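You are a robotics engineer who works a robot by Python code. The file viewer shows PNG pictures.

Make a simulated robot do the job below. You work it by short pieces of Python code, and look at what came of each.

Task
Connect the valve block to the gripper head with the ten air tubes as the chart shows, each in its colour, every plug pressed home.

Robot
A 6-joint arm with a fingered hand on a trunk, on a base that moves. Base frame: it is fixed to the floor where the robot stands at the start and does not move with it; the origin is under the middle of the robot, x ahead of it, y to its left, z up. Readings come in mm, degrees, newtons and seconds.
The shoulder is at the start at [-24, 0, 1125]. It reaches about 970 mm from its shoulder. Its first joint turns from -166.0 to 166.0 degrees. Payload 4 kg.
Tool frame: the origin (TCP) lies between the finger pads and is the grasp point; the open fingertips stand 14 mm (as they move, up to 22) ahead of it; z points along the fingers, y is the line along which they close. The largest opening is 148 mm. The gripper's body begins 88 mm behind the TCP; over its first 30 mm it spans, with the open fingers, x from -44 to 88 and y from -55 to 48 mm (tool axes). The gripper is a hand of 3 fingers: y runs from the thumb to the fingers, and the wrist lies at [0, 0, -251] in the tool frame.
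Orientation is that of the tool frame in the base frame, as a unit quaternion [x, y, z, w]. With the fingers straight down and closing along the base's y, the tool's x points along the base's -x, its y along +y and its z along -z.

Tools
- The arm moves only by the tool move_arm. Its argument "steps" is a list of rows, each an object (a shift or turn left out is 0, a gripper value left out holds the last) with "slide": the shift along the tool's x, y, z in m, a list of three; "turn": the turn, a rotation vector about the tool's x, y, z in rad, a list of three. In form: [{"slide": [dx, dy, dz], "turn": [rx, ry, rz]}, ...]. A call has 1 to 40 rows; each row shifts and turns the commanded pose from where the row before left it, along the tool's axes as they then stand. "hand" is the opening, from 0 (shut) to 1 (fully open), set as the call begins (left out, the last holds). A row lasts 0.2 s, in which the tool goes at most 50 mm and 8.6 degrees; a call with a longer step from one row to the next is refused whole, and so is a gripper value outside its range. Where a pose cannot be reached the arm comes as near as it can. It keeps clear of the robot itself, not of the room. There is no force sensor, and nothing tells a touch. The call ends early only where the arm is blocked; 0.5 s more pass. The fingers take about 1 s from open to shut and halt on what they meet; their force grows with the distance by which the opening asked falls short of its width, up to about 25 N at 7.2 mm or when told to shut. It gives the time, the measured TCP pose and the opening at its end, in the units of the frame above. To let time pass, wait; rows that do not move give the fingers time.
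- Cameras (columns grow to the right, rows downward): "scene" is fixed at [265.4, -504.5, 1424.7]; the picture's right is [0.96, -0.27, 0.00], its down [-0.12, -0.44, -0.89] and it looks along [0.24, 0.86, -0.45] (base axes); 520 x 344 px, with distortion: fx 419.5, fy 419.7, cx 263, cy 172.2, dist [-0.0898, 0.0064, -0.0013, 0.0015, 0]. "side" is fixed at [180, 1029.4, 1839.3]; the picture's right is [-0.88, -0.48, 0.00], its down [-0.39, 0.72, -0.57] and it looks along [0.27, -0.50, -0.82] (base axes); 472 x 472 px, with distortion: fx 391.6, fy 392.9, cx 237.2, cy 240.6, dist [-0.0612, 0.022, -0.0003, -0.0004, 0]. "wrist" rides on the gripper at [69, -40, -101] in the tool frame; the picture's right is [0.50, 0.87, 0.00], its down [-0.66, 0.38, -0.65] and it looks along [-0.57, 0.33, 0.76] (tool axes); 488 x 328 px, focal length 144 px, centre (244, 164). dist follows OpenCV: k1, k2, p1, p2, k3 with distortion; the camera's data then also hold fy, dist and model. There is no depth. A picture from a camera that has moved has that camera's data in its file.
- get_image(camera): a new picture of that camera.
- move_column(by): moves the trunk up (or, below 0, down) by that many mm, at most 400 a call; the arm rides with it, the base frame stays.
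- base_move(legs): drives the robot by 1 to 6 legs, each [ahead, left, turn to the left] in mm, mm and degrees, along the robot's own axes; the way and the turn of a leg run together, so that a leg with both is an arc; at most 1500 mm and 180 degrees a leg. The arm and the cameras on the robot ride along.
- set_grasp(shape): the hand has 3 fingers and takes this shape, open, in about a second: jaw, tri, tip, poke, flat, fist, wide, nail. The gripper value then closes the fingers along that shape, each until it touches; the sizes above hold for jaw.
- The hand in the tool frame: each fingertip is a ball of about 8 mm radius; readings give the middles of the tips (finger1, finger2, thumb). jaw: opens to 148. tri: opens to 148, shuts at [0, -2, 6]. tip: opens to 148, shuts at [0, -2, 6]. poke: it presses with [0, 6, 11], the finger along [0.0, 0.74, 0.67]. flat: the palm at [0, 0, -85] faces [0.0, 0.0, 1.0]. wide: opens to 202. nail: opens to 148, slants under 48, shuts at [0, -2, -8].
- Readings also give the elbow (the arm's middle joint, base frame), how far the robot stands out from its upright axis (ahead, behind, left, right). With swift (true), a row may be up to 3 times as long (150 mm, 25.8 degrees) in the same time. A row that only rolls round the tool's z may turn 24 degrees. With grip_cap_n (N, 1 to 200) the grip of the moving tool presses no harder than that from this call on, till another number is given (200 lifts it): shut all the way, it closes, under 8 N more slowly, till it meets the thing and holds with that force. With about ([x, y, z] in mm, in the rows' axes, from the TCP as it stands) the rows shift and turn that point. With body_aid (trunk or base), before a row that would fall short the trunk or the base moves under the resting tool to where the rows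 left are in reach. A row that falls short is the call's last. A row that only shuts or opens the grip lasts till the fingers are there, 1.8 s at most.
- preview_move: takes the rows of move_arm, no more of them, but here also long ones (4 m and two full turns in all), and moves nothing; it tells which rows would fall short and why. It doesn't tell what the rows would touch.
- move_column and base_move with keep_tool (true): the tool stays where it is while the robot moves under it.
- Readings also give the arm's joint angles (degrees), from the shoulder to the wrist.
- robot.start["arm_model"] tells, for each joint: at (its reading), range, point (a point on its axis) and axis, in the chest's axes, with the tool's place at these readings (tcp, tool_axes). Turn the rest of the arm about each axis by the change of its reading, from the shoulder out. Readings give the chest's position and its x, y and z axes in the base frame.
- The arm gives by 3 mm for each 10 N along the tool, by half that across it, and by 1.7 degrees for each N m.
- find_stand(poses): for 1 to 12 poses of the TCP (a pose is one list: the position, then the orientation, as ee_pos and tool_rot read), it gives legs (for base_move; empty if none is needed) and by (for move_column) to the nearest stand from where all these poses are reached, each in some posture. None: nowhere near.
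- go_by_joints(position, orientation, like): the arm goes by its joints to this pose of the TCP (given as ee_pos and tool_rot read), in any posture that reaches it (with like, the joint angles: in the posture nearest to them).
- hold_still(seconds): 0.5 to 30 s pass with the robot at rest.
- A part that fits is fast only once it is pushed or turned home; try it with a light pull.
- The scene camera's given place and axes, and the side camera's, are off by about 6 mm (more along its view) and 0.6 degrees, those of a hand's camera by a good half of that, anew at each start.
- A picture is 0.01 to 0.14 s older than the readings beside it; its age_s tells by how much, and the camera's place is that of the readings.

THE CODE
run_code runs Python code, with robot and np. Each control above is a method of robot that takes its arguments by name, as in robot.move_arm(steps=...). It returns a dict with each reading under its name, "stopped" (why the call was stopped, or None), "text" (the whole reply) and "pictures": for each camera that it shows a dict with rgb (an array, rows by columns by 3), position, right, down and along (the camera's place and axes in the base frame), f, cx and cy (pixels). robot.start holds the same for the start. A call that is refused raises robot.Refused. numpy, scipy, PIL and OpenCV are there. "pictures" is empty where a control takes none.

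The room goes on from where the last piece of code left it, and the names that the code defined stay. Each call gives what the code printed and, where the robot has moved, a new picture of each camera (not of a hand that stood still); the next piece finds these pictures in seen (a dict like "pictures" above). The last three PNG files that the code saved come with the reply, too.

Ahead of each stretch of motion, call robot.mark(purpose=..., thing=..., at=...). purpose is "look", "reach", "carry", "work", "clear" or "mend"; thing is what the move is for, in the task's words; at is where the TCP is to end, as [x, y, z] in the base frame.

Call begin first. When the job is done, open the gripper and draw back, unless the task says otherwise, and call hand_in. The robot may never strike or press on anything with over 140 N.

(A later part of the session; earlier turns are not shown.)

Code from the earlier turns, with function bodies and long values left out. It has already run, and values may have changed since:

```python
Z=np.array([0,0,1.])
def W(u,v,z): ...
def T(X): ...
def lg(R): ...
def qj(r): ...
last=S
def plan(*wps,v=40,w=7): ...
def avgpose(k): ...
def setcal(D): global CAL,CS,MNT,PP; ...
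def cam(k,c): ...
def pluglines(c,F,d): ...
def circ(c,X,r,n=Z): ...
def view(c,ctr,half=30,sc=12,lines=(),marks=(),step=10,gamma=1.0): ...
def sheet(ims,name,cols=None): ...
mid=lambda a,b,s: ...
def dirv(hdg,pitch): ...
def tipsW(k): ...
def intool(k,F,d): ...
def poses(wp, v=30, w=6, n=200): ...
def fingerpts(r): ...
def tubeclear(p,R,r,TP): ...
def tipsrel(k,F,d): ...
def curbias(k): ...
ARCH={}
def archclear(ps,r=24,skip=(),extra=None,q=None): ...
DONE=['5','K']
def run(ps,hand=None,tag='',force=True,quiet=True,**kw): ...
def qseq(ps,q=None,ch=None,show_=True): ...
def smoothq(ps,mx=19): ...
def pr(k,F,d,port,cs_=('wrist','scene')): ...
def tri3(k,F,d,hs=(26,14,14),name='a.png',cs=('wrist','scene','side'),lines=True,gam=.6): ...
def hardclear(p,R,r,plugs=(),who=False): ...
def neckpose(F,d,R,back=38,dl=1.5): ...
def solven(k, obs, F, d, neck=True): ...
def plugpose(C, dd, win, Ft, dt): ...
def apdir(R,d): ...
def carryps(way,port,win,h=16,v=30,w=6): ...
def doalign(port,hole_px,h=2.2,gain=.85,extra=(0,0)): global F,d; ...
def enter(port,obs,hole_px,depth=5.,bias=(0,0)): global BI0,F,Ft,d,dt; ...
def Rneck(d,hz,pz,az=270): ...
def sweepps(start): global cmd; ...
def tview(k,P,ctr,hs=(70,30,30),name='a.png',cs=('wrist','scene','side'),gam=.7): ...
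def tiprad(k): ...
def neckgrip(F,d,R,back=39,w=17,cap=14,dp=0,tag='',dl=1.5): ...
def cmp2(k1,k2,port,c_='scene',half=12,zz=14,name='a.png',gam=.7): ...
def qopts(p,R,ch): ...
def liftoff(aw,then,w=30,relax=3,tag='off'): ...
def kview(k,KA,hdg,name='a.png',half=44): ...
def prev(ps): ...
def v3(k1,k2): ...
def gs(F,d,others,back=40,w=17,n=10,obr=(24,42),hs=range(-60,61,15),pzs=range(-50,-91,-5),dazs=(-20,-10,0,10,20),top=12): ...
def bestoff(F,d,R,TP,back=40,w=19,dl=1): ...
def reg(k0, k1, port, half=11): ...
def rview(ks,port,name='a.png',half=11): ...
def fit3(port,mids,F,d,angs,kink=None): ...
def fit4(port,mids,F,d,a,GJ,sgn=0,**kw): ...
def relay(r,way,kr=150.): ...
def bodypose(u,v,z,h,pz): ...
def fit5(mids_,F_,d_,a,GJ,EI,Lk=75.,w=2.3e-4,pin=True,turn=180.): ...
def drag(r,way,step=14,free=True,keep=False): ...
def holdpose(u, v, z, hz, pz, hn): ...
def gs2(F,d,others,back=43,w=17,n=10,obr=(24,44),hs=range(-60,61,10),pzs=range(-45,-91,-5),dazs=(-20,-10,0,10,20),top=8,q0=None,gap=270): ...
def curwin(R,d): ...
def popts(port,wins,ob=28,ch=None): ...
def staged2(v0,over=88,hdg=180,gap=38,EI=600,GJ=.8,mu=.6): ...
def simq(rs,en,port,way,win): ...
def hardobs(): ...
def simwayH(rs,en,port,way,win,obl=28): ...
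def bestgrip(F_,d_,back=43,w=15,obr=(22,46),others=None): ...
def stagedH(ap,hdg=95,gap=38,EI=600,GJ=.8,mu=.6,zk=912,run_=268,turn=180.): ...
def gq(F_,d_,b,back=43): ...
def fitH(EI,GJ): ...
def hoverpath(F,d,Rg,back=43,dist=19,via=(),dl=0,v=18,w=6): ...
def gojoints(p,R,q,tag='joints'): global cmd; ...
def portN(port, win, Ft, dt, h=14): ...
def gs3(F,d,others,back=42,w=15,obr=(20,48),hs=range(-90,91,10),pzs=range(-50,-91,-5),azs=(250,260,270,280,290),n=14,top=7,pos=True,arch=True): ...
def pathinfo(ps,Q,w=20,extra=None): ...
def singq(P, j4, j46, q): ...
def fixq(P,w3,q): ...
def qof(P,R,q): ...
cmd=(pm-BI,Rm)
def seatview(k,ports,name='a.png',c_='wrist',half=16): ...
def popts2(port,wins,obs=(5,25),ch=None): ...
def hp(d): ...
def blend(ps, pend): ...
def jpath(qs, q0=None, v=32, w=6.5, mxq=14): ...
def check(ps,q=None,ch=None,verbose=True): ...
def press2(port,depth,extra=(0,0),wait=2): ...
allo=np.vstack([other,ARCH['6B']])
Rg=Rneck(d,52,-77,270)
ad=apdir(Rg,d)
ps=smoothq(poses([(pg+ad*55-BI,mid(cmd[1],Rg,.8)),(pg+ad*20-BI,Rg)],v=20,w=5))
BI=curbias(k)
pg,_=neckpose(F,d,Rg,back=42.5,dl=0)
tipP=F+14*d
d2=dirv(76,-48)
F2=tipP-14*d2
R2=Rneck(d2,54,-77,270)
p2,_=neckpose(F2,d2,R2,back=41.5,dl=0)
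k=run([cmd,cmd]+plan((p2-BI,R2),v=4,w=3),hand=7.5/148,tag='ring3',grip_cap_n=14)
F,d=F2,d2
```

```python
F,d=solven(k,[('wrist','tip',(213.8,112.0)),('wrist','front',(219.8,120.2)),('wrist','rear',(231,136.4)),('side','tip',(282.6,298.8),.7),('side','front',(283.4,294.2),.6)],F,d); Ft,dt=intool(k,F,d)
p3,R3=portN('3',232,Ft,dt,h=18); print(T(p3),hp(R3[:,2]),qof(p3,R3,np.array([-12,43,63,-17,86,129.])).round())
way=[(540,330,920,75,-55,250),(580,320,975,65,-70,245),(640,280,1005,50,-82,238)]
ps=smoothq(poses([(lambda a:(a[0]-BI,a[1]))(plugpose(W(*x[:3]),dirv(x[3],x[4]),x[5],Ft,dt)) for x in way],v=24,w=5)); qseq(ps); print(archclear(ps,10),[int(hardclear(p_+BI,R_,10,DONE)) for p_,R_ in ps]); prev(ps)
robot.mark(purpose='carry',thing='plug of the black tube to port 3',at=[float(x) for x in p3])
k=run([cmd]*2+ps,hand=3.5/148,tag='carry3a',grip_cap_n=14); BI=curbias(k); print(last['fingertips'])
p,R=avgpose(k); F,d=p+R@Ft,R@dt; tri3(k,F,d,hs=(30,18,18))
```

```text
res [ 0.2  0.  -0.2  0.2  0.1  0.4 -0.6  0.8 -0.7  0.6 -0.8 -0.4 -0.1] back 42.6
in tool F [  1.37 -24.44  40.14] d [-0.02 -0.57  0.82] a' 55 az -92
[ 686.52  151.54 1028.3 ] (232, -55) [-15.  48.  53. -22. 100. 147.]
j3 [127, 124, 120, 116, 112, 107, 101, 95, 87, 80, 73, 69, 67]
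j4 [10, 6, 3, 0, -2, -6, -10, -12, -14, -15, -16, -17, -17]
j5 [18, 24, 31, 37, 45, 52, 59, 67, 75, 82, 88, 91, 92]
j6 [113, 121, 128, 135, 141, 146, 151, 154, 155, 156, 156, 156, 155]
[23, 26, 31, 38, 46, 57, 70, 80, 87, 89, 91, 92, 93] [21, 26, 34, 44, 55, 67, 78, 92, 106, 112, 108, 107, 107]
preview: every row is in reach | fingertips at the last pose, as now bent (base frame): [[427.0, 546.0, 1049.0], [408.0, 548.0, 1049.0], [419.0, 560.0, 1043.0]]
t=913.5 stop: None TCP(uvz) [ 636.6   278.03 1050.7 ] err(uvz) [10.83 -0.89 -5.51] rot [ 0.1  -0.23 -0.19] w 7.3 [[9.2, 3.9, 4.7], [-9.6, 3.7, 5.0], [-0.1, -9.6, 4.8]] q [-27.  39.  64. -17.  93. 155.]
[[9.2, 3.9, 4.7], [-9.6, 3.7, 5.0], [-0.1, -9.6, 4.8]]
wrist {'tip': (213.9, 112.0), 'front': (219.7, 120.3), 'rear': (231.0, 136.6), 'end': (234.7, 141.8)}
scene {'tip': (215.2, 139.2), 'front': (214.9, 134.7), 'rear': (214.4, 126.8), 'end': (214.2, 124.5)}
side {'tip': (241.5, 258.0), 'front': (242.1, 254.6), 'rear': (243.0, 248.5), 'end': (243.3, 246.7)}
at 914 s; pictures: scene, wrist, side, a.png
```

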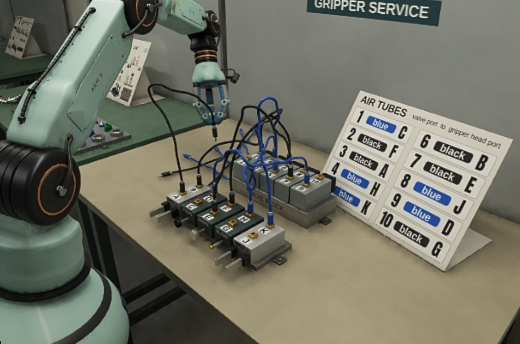

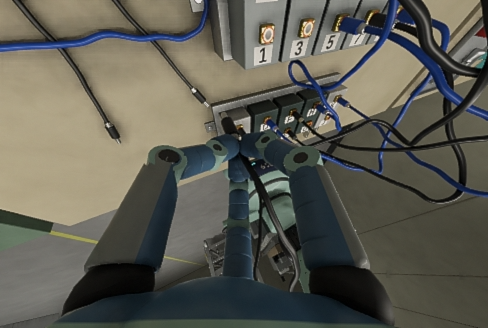

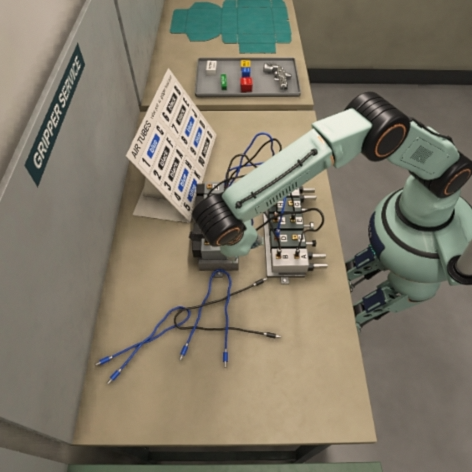

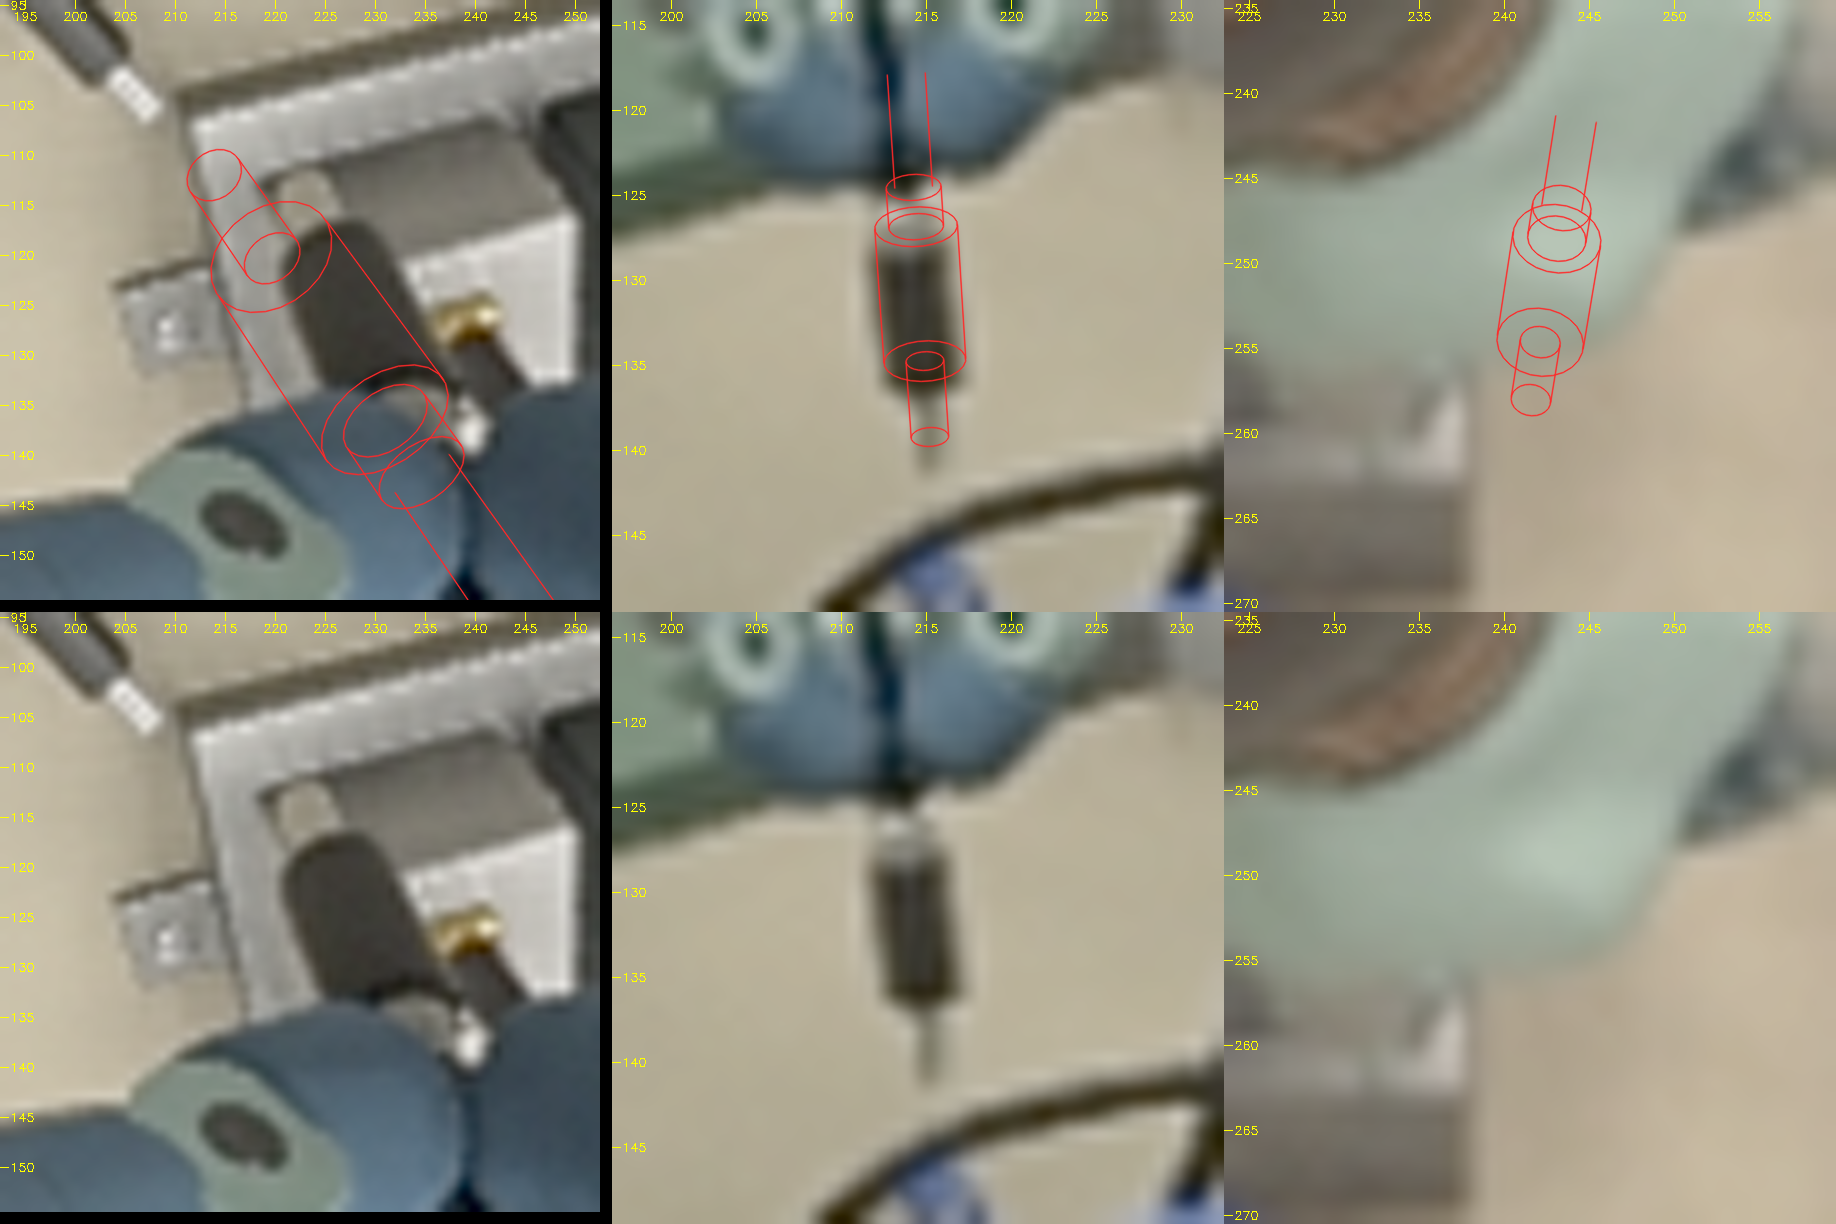

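```python
F,d=solven(k,[('wrist','tip',(223.0,114.0)),('wrist','front',(226.8,122.2)),('wrist','rear',(234,137.6)),('scene','tip',(215.1,140.8)),('scene','front',(214.7,136.0)),('scene','rear',(214.0,127.5))],F,d); Ft,dt=intool(k,F,d)
for win in range(215,285,10):
    p3,R3=portN('3',win,Ft,dt,h=-14); q=qof(p3,R3,qj(last)); Hh=fingerpts(10); X=p3+Hh[:,:3]@R3.T; o={}
    for n,v in ARCH.items():
        e=np.linalg.norm(X[:,None]-v[None],axis=2)-Hh[:,3:4]-3; i,j=np.unravel_index(e.argmin(),e.shape)
        if e.min()<8: o[n]=(int(e.min()),'f%d.%d'%(i//19,i%19),T(v[j]).round().astype(int).tolist())
    print(win,q.round().astype(int),hardclear(p3-Z*5,R3,20,DONE,True),o)
cw=cam(k,'wrist'); cs=cam(k,'scene'); sd=cam(k,'side')
sheet([view(cw,(380,130),110,4,[cw.proj(v) for v in ARCH.values()],gamma=.7,step=20),view(cs,(245,140),55,8,[cs.proj(v) for v in ARCH.values()],gamma=.7,step=10)],'b.png',2)
```

```text
res [-0.2  1.  -0.5  0.1 -0.3  0.5  1.3  0.6  1.   0.3  0.4  0.  -0.4  0.7 -0. ] back 43.0
in tool F [  0.9  -17.15  44.53] d [ 0.01 -0.41  0.91] a' 66 az -89
215 [-10  45  59 -11  90 157] (14.7, 'plug2', 'f2.10') {'4H': (-2, 'f0.9', [698, 133, 1032]), '2F': (-4, 'f2.14', [731, 192, 1031]), '6B': (-1, 'f0.15', [720, 113, 1065])}
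225 [-12  44  63 -15  87 149] (13.3, 'plug2', 'f2.10') {'4H': (-3, 'f0.9', [703, 134, 1031]), '2F': (-11, 'f2.14', [732, 193, 1028]), '6B': (0, 'f0.14', [723, 113, 1060])}
235 [-13  42  67 -18  83 142] (15.7, 'plug2', 'f2.10') {'4H': (-6, 'f0.9', [708, 136, 1029]), '2F': (-1, 'f2.13', [733, 195, 1024]), '6B': (2, 'f0.12', [730, 113, 1047])}
245 [-14  39  71 -21  79 136] (21.2, 'plug2', 'f2.10') {'4H': (-9, 'f0.9', [712, 138, 1027]), '2F': (5, 'f3.0', [711, 159, 1056]), '6B': (4, 'f0.12', [730, 113, 1047])}
255 [-15  37  76 -24  74 129] (22.2, '3', 'f2.0') {'4H': (-11, 'f0.9', [712, 138, 1027]), '2F': (4, 'f0.15', [711, 159, 1056])}
265 [-16  35  81 -27  69 122] (22.3, '3', 'f2.0') {'4H': (-8, 'f0.9', [717, 140, 1024]), '2F': (1, 'f0.15', [711, 159, 1056])}
275 [-17  32  86 -29  64 116] (21.2, 'plug4', 'f0.3') {'4H': (-4, 'f0.9', [717, 140, 1024]), '2F': (-3, 'f0.14', [714, 162, 1054])}
at 914 s; pictures: b.png
```

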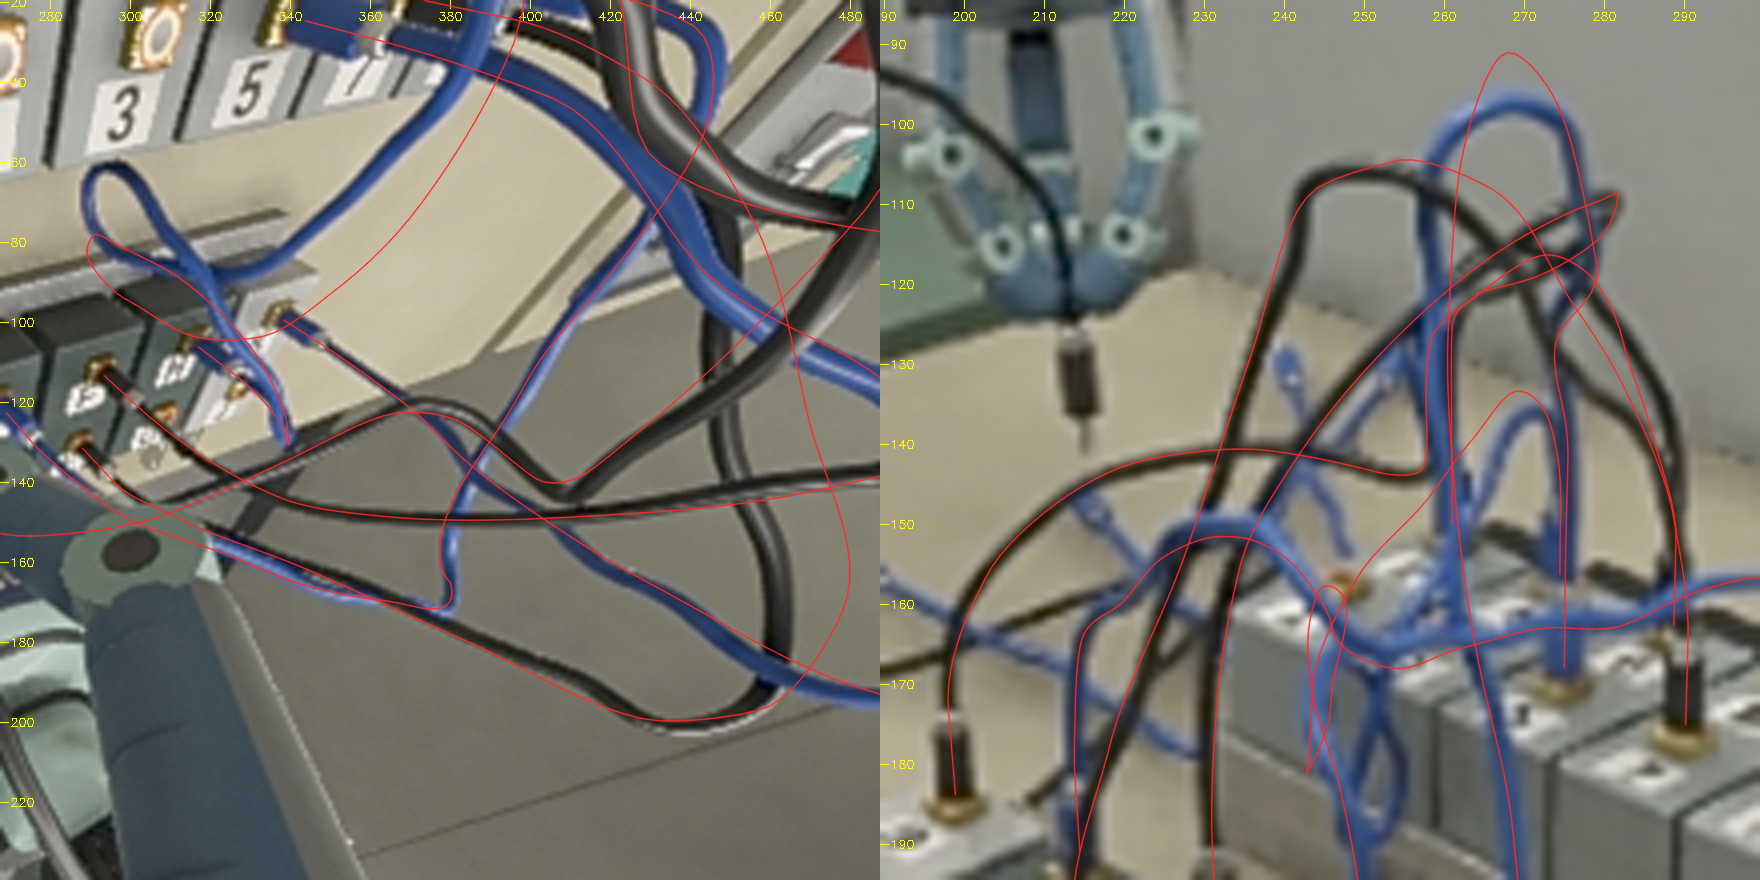

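```python
ps=carryps([(658,228,998,50,-88,245),(676,178,984,0,-90,248)],'3',250,h=13,v=17,w=4); qseq(ps); print(archclear(ps,10),[int(hardclear(p_+BI,R_,10,DONE)) for p_,R_ in ps]); print([T(p_+BI+R_@(Ft+14*dt)).round().astype(int).tolist() for p_,R_ in ps])
k=run(ps,tag='carry3b'); BI=curbias(k); print(last['fingertips'])
p,R=avgpose(k); F,d=p+R@Ft,R@dt; tri3(k,F,d,hs=(22,16,16)); pr(k,F,d,'3')
```

```text
j3 [68, 71, 73, 74, 74, 74, 74, 74, 75, 75, 75]
j4 [-17, -18, -18, -18, -19, -20, -20, -21, -22, -22, -22]
j5 [91, 88, 85, 83, 83, 82, 82, 81, 80, 79, 79]
j6 [154, 150, 146, 143, 140, 139, 137, 135, 133, 132, 132]
[89, 82, 73, 59, 45, 30, 16, 2, -11, -6, -2] [103, 97, 92, 85, 78, 71, 63, 57, 53, 49, 47]
[[639, 267, 990], [645, 257, 989], [651, 244, 987], [657, 231, 984], [663, 217, 981], [668, 202, 977], [672, 188, 973], [677, 174, 969], [682, 160, 965], [685, 151, 963], [686, 148, 962]]
t=916.8 stop: None TCP(uvz) [ 685.28  150.83 1023.6 ] err(uvz) [ 9.83 -0.99 -5.48] rot [ 0.03  0.02 -0.09] w 7.3 [[9.1, 3.5, 5.2], [-9.6, 3.7, 5.0], [-0.1, -9.6, 4.8]] q [-15.  36.  72. -22.  80. 131.]
[[9.1, 3.5, 5.2], [-9.6, 3.7, 5.0], [-0.1, -9.6, 4.8]]
wrist {'tip': (222.9, 114.5), 'front': (226.5, 122.3), 'rear': (233.9, 137.8), 'end': (236.3, 142.9)}
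scene {'tip': (260.5, 158.5), 'front': (260.5, 153.6), 'rear': (260.5, 145.0), 'end': (260.4, 142.5)}
side {'tip': (225.5, 223.3), 'front': (225.4, 220.3), 'rear': (225.1, 214.8), 'end': (225.1, 213.3)}
wrist {'tip': (222.9, 114.5), 'front': (226.5, 122.3), 'rear': (233.9, 137.8), 'end': (236.3, 142.9)} hole [219.6 107.5]
scene {'tip': (260.5, 158.5), 'front': (260.5, 153.6), 'rear': (260.5, 145.0), 'end': (260.4, 142.5)} hole [260.7 162.7]
at 917 s; pictures: scene, wrist, side, a.png
```

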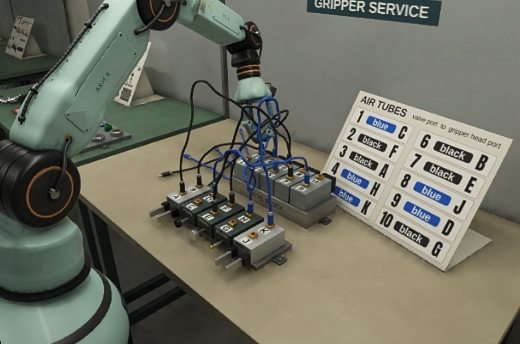

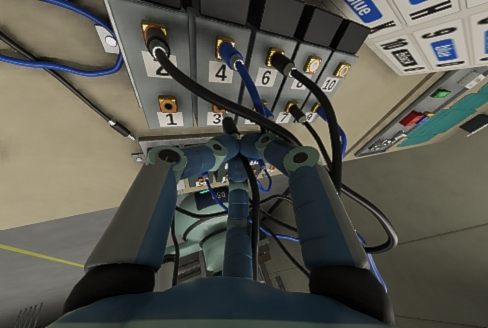

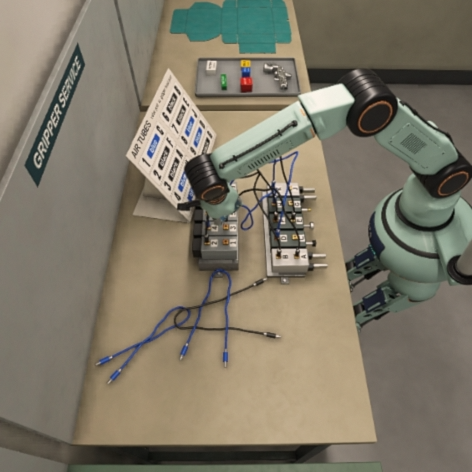

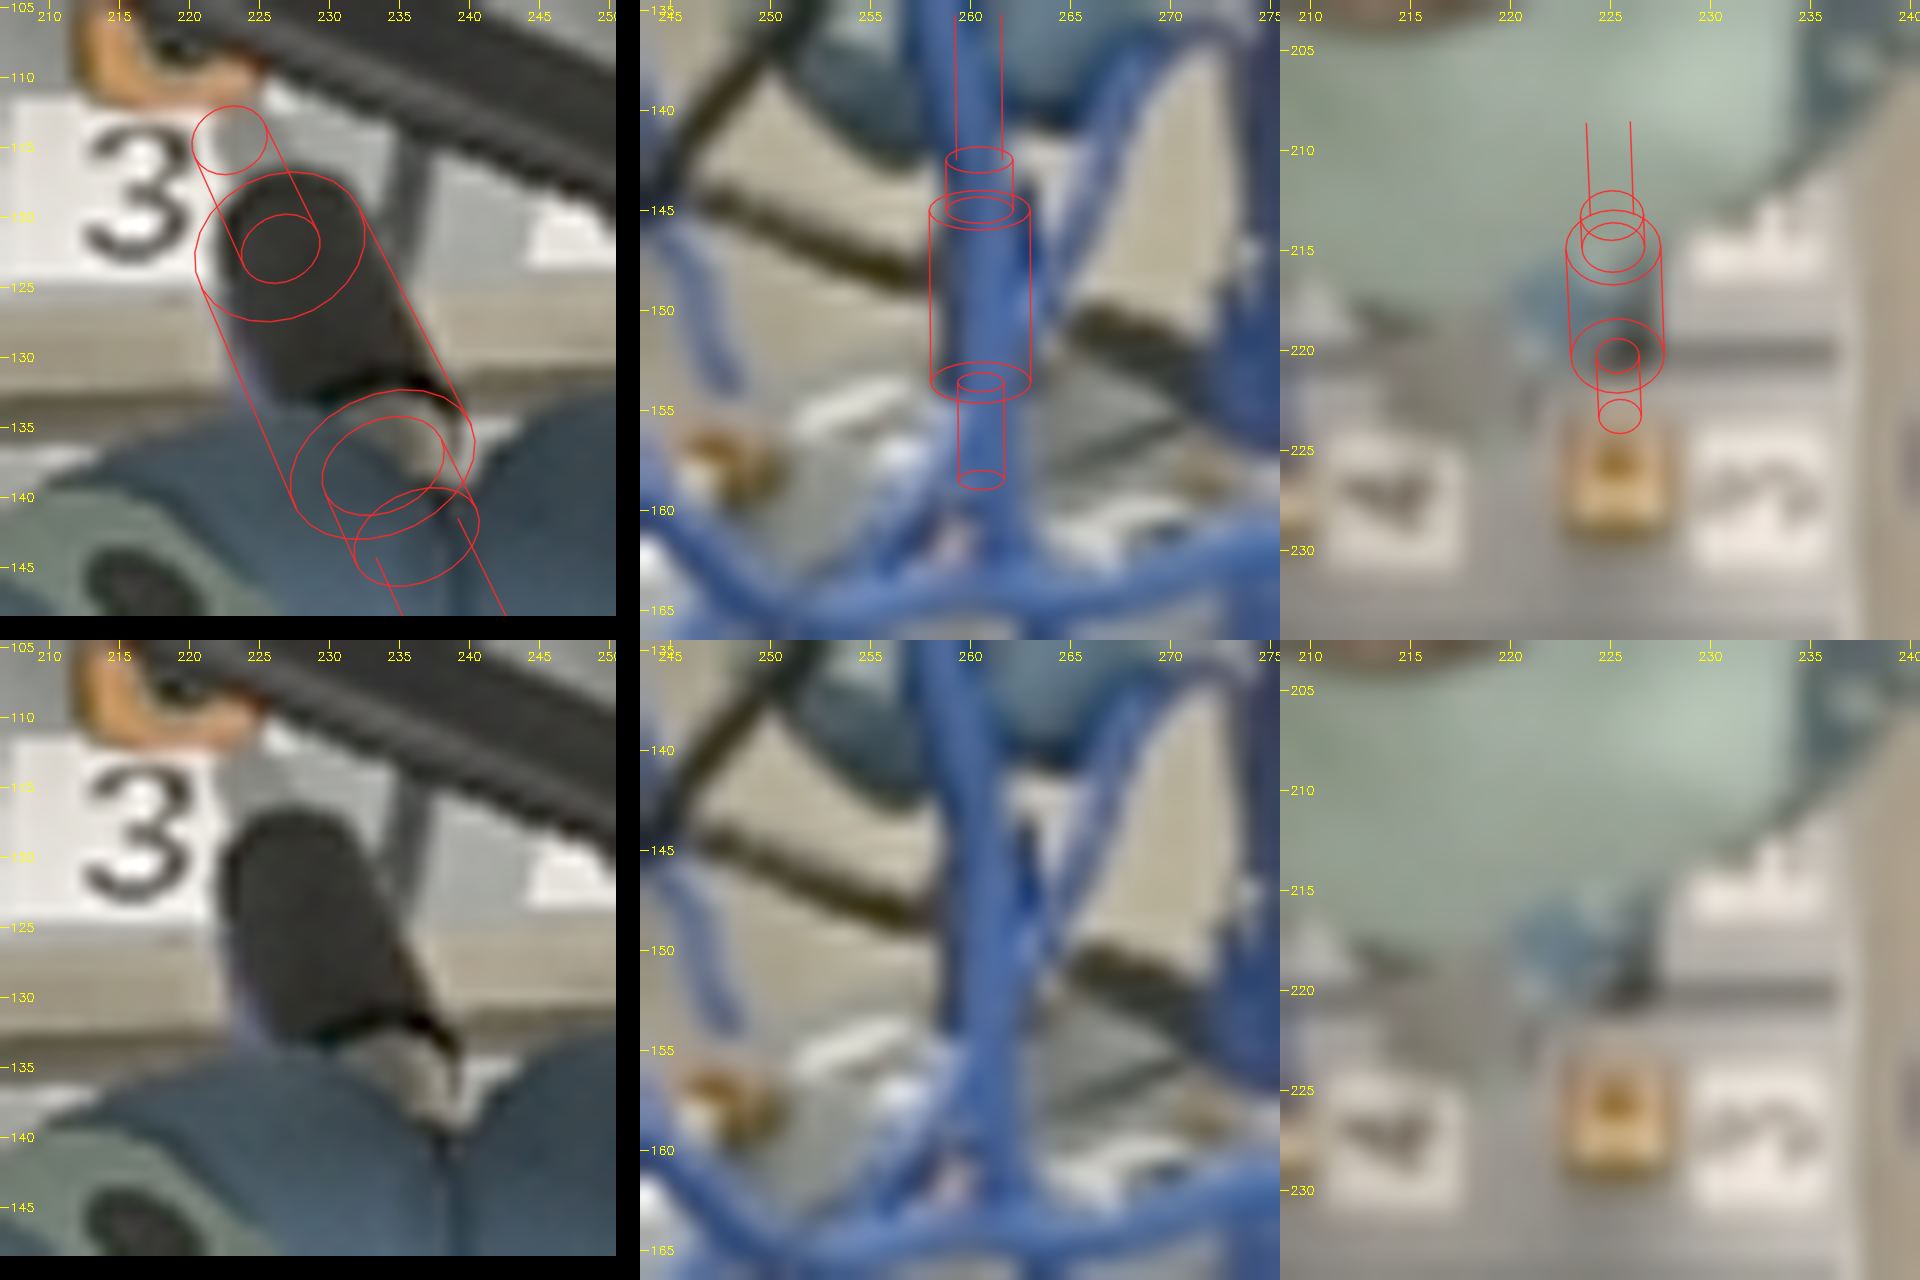

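```python
F,d=solven(k,[('wrist','tip',(224.4,114.0),.7),('wrist','front',(227.5,121.9)),('wrist','rear',(234.3,137.6)),('scene','front',(260.9,153.6),.5),('scene','rear',(260.8,145.0),.8),('side','front',(226.0,219.8),.5)],F,d); Ft,dt=intool(k,F,d); print(T(F+14*d)-T(PP['3']),T(d))
k=doalign('3',(219.4,107.0),h=2.5)
```

```text
res [-0.   0.3  0.2  0.2 -0.2  0.1 -0.   0.4 -0.3  0.2 -1.4  0.3 -0.4  0.5 -0. ] back 43.1
in tool F [  1.43 -16.22  45.23] d [ 0.02 -0.38  0.92] a' 67 az -87
[-0.69 -2.14 12.29] [ 0.01 -0.03 -1.  ]
hole [0.6 0.3 0. ]
t=917.6 stop: None TCP(uvz) [ 686.36  150.91 1015.3 ] err(uvz) [ 9.49 -1.33 -4.19] rot [-0.26 -0.11 -0.12] w 7.3 [[9.1, 3.5, 5.2], [-9.6, 3.7, 5.0], [-0.1, -9.6, 4.8]] q [-14.  37.  72. -21.  78. 130.]
tip [-0.3  0.1  3.3] [ 0.   -0.01 -1.  ]
wrist {'tip': (224.4, 114.2), 'front': (227.6, 122.0), 'rear': (234.2, 137.6), 'end': (236.3, 142.7)} hole [223.7 112.3]
scene {'tip': (260.6, 161.5), 'front': (260.5, 156.7), 'rear': (260.4, 148.1), 'end': (260.3, 145.6)} hole [260.7 162.7]
at 918 s; pictures: scene, wrist, side, a.png
```

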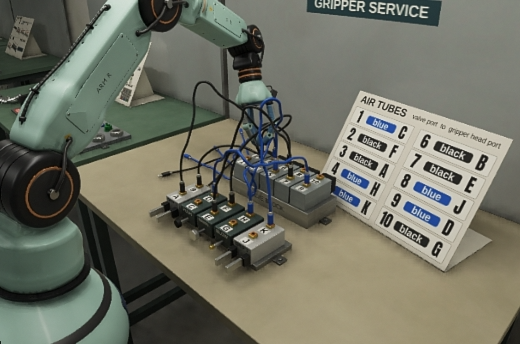

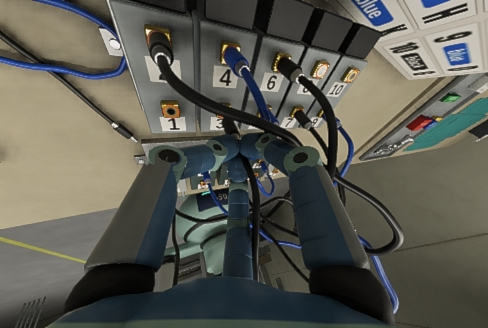

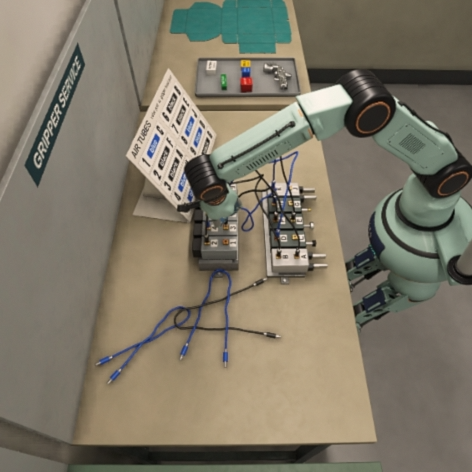

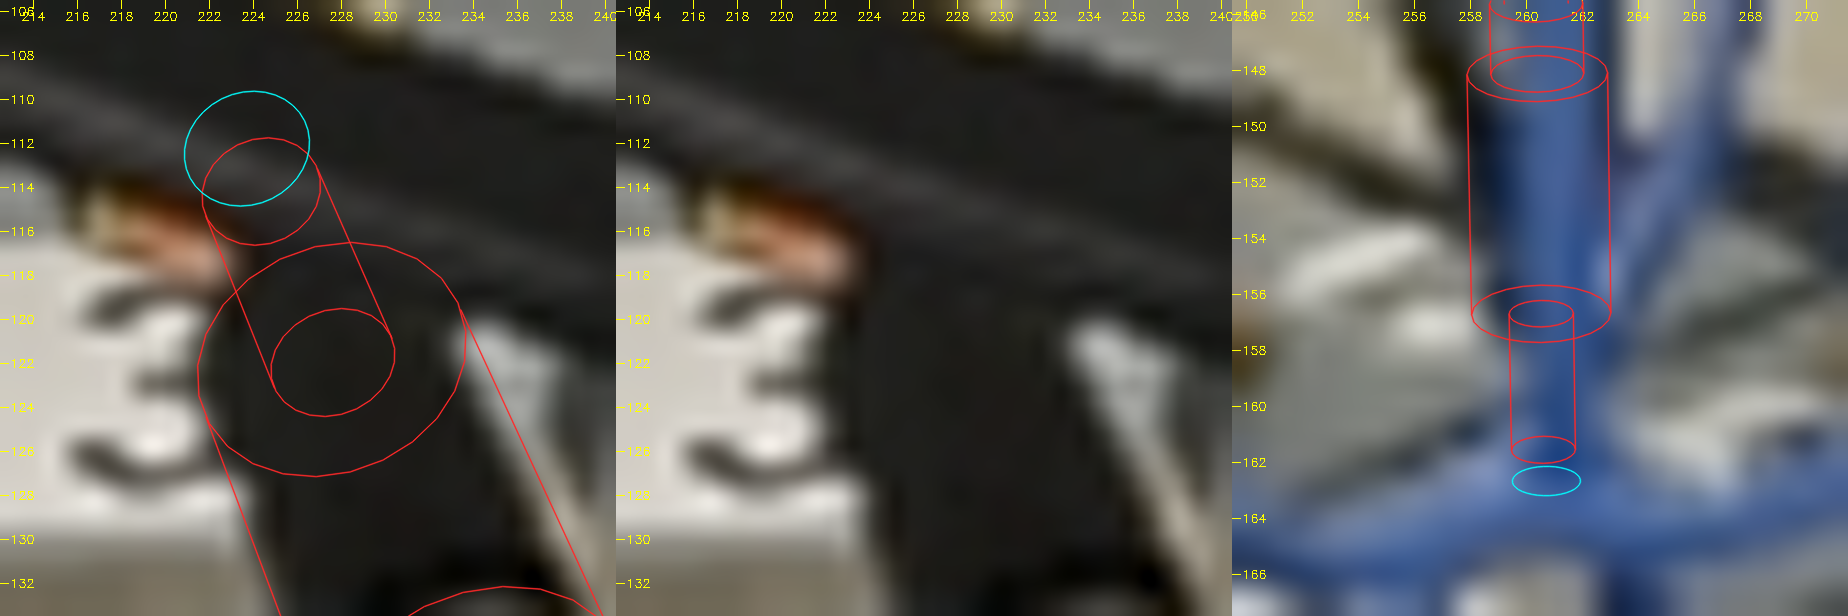

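```python
ims=[]
for kk in (k-1,k):
    cc=cam(kk,'wrist'); ims+=[view(cc,cc.proj(PP['1']),12,20,[(circ(cc,PP['1'],3.2),(0,255,255))],gamma=.8,step=2),view(cc,cc.proj(PP['3'])+[0,6],16,15,[(circ(cc,PP['3'],3.2),(0,255,255))],gamma=.8,step=2)]
    cc=cam(kk,'side'); pk,Rk_=avgpose(kk); ims+=[view(cc,cc.proj(PP['3']),10,24,[(circ(cc,PP['3'],3.2),(0,255,255))]+pluglines(cc,pk+Rk_@Ft,Rk_@dt),gamma=.8,step=2),view(cc,cc.proj(PP['3']),10,24,gamma=.8,step=2)]
sheet(ims,'a.png',4); rview([k-1,k],'3','b.png')
```

```text
parallax per mm of height (u,v) [-0.62 -0.33]
at 918 s; pictures: a.png, b.png
```

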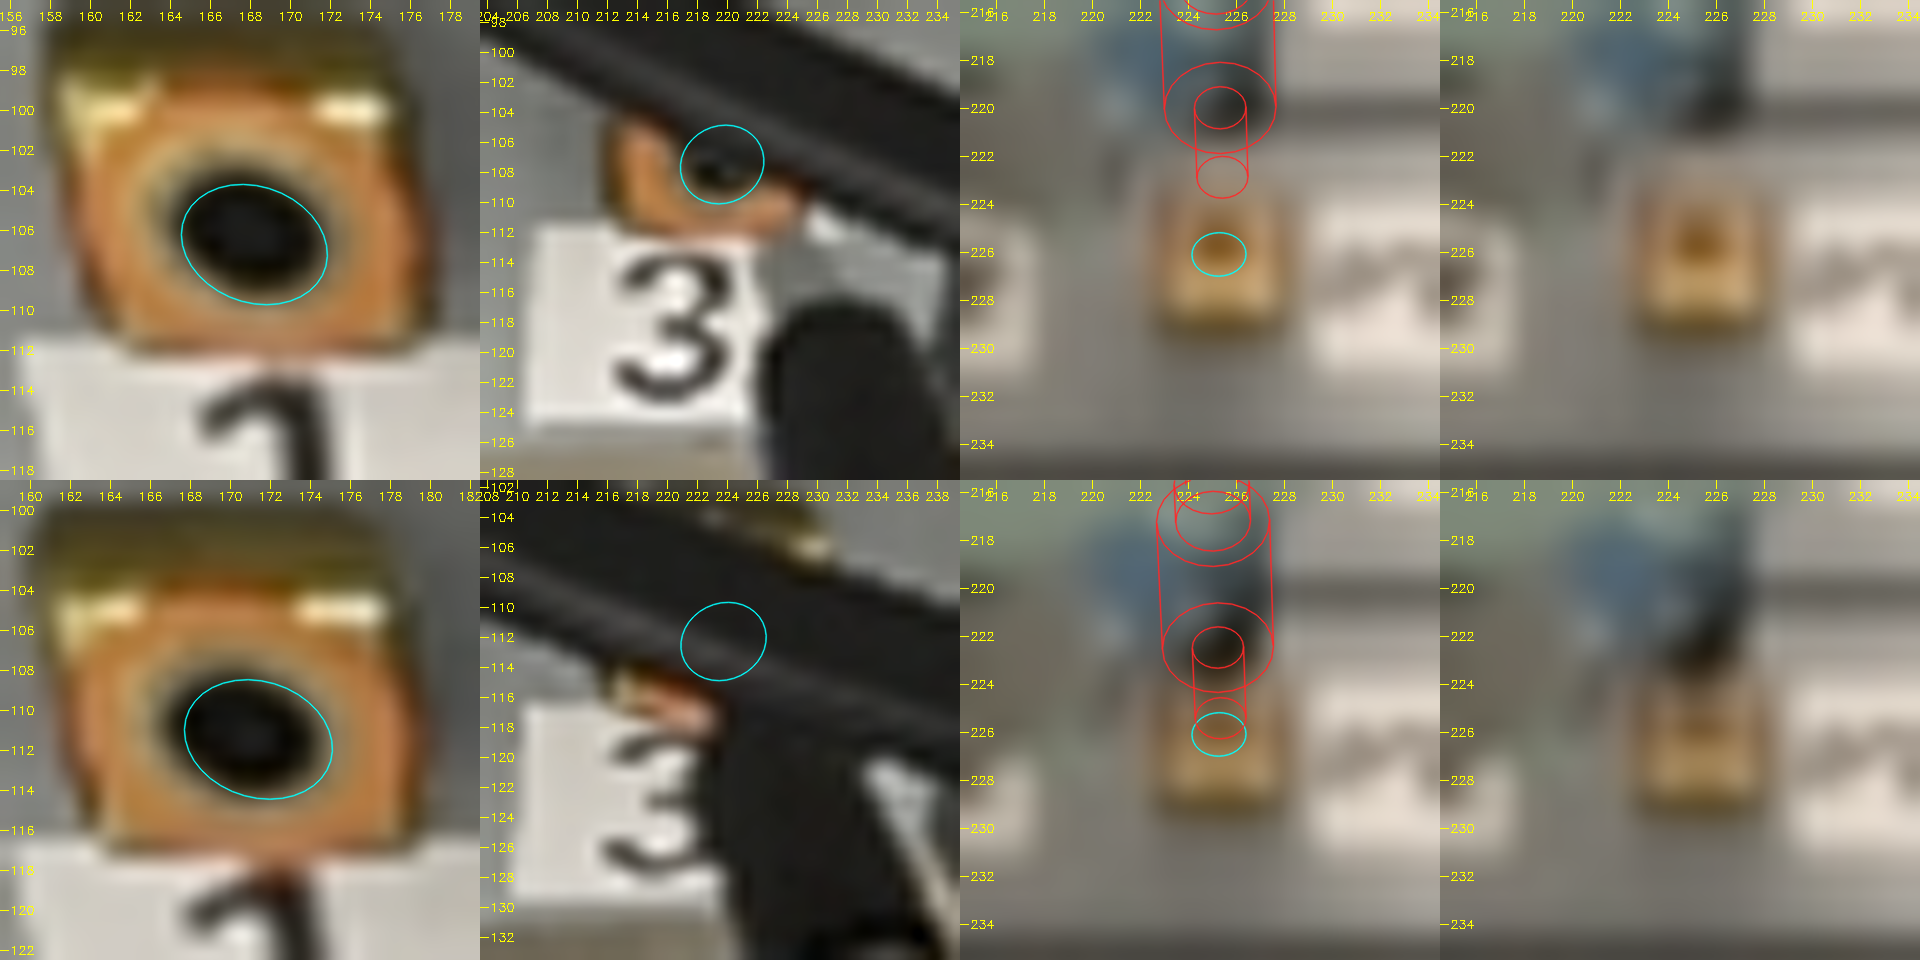

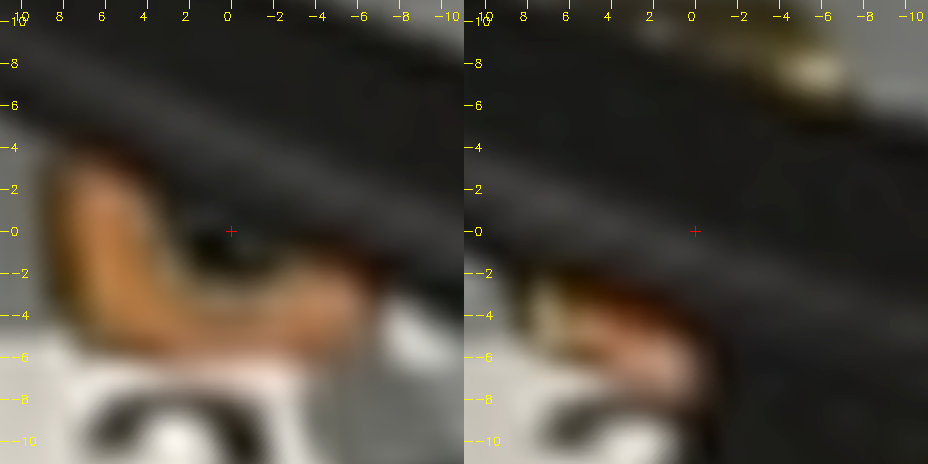

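```python
k=enter('3',[('wrist','tip',(224.4,114.1),.7),('wrist','front',(227.6,121.9)),('wrist','rear',(234.3,137.6)),('scene','front',(260.5,156.7),.5),('scene','rear',(260.4,148.1),.6),('side','front',(225.6,222.3),.5)],(223.15,112.1),depth=5.)
```

```text
res [ 0.1  0.2  0.1  0.2 -0.3  0.   0.1  0.1 -0.   0.1 -0.7  0.3 -0.4  0.5 -0. ] back 43.2
in tool F [  1.4  -16.17  45.38] d [ 0.02 -0.38  0.92] a' 68 az -86
hole [0.2 0.7 0. ] shift [0.5 0.6 0. ] h 3.2 [ 0.   -0.01 -1.  ]
t=919.1 stop: None TCP(uvz) [ 686.15  152.18 1008.3 ] err(uvz) [ 8.78 -0.64 -3.  ] rot [-0.26 -0.11 -0.12] w 7.2 [[9.2, 4.1, 5.2], [-9.6, 3.7, 5.0], [-0.2, -9.0, 4.8]] q [-14.  38.  72. -21.  78. 131.]
give [-0.7  1.1  2. ]
at 919 s; pictures: scene, wrist, side, a.png
```

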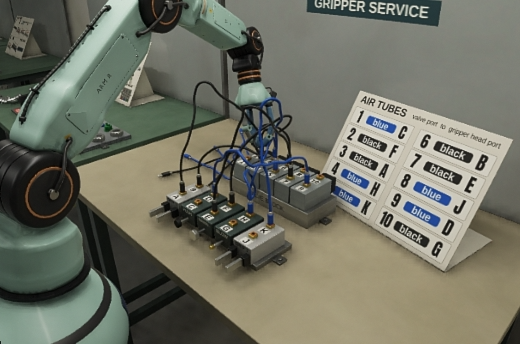

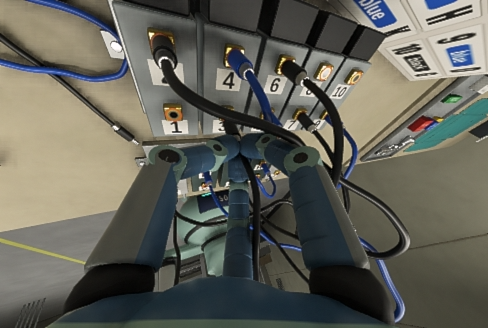

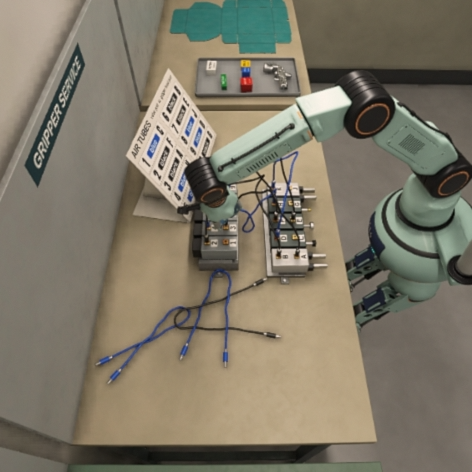

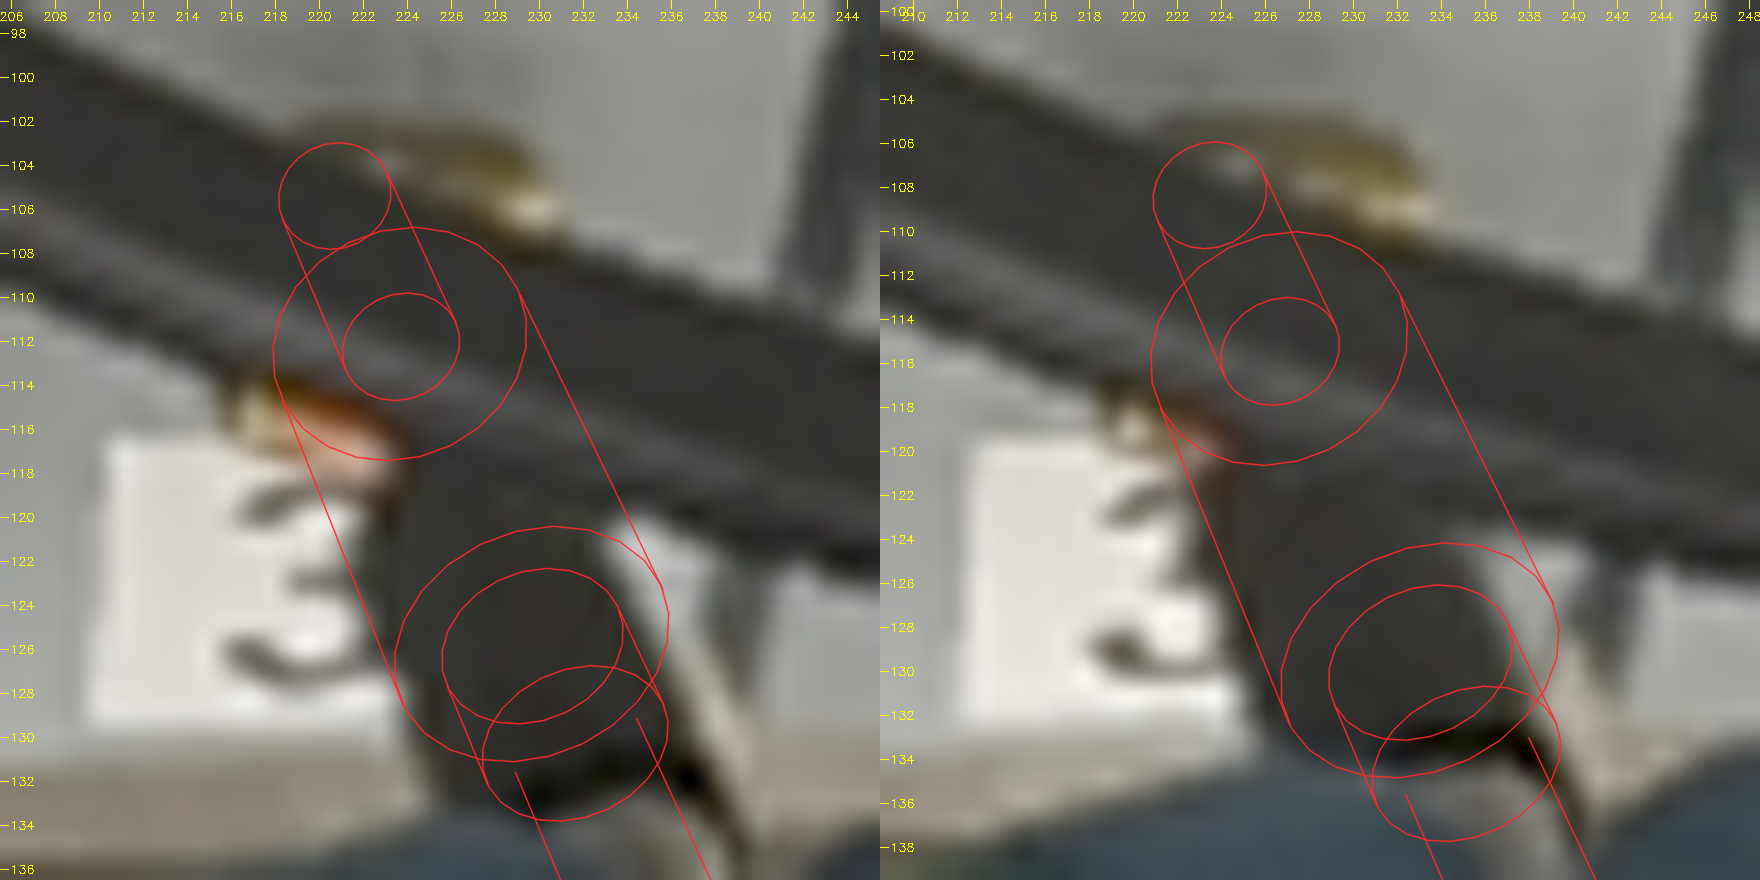

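```python
ims=[]
for kk in (k-1,k):
    cc=cam(kk,'wrist'); ims+=[view(cc,cc.proj(PP['1']),12,20,[(circ(cc,PP['1'],3.2),(0,255,255))],gamma=.8,step=2),view(cc,cc.proj(PP['3'])+[3,10],16,15,pluglines(cc,PP['3']+Z*(17 if kk<k else 12),-Z),gamma=.5,step=2)]
    cc=cam(kk,'side'); ims+=[view(cc,cc.proj(PP['3']),10,24,gamma=.8,step=2)]; cc=cam(kk,'scene'); ims+=[view(cc,cc.proj(PP['3']+Z*18),15,16,pluglines(cc,PP['3']+Z*(17 if kk<k else 12),-Z),gamma=.7,step=2)]
sheet(ims,'a.png',4); print((T(tipsW(k).mean(0))-T(PP['3'])).round(1),(T(tipsW(k-1).mean(0))-T(PP['3'])).round(1),T(avgpose(k)[0]-avgpose(k-1)[0]))
```

```text
[-0.9  3.3 54.4] [-0.6  1.9 60.4] [-0.2   1.69 -6.18]
at 919 s; pictures: a.png
```

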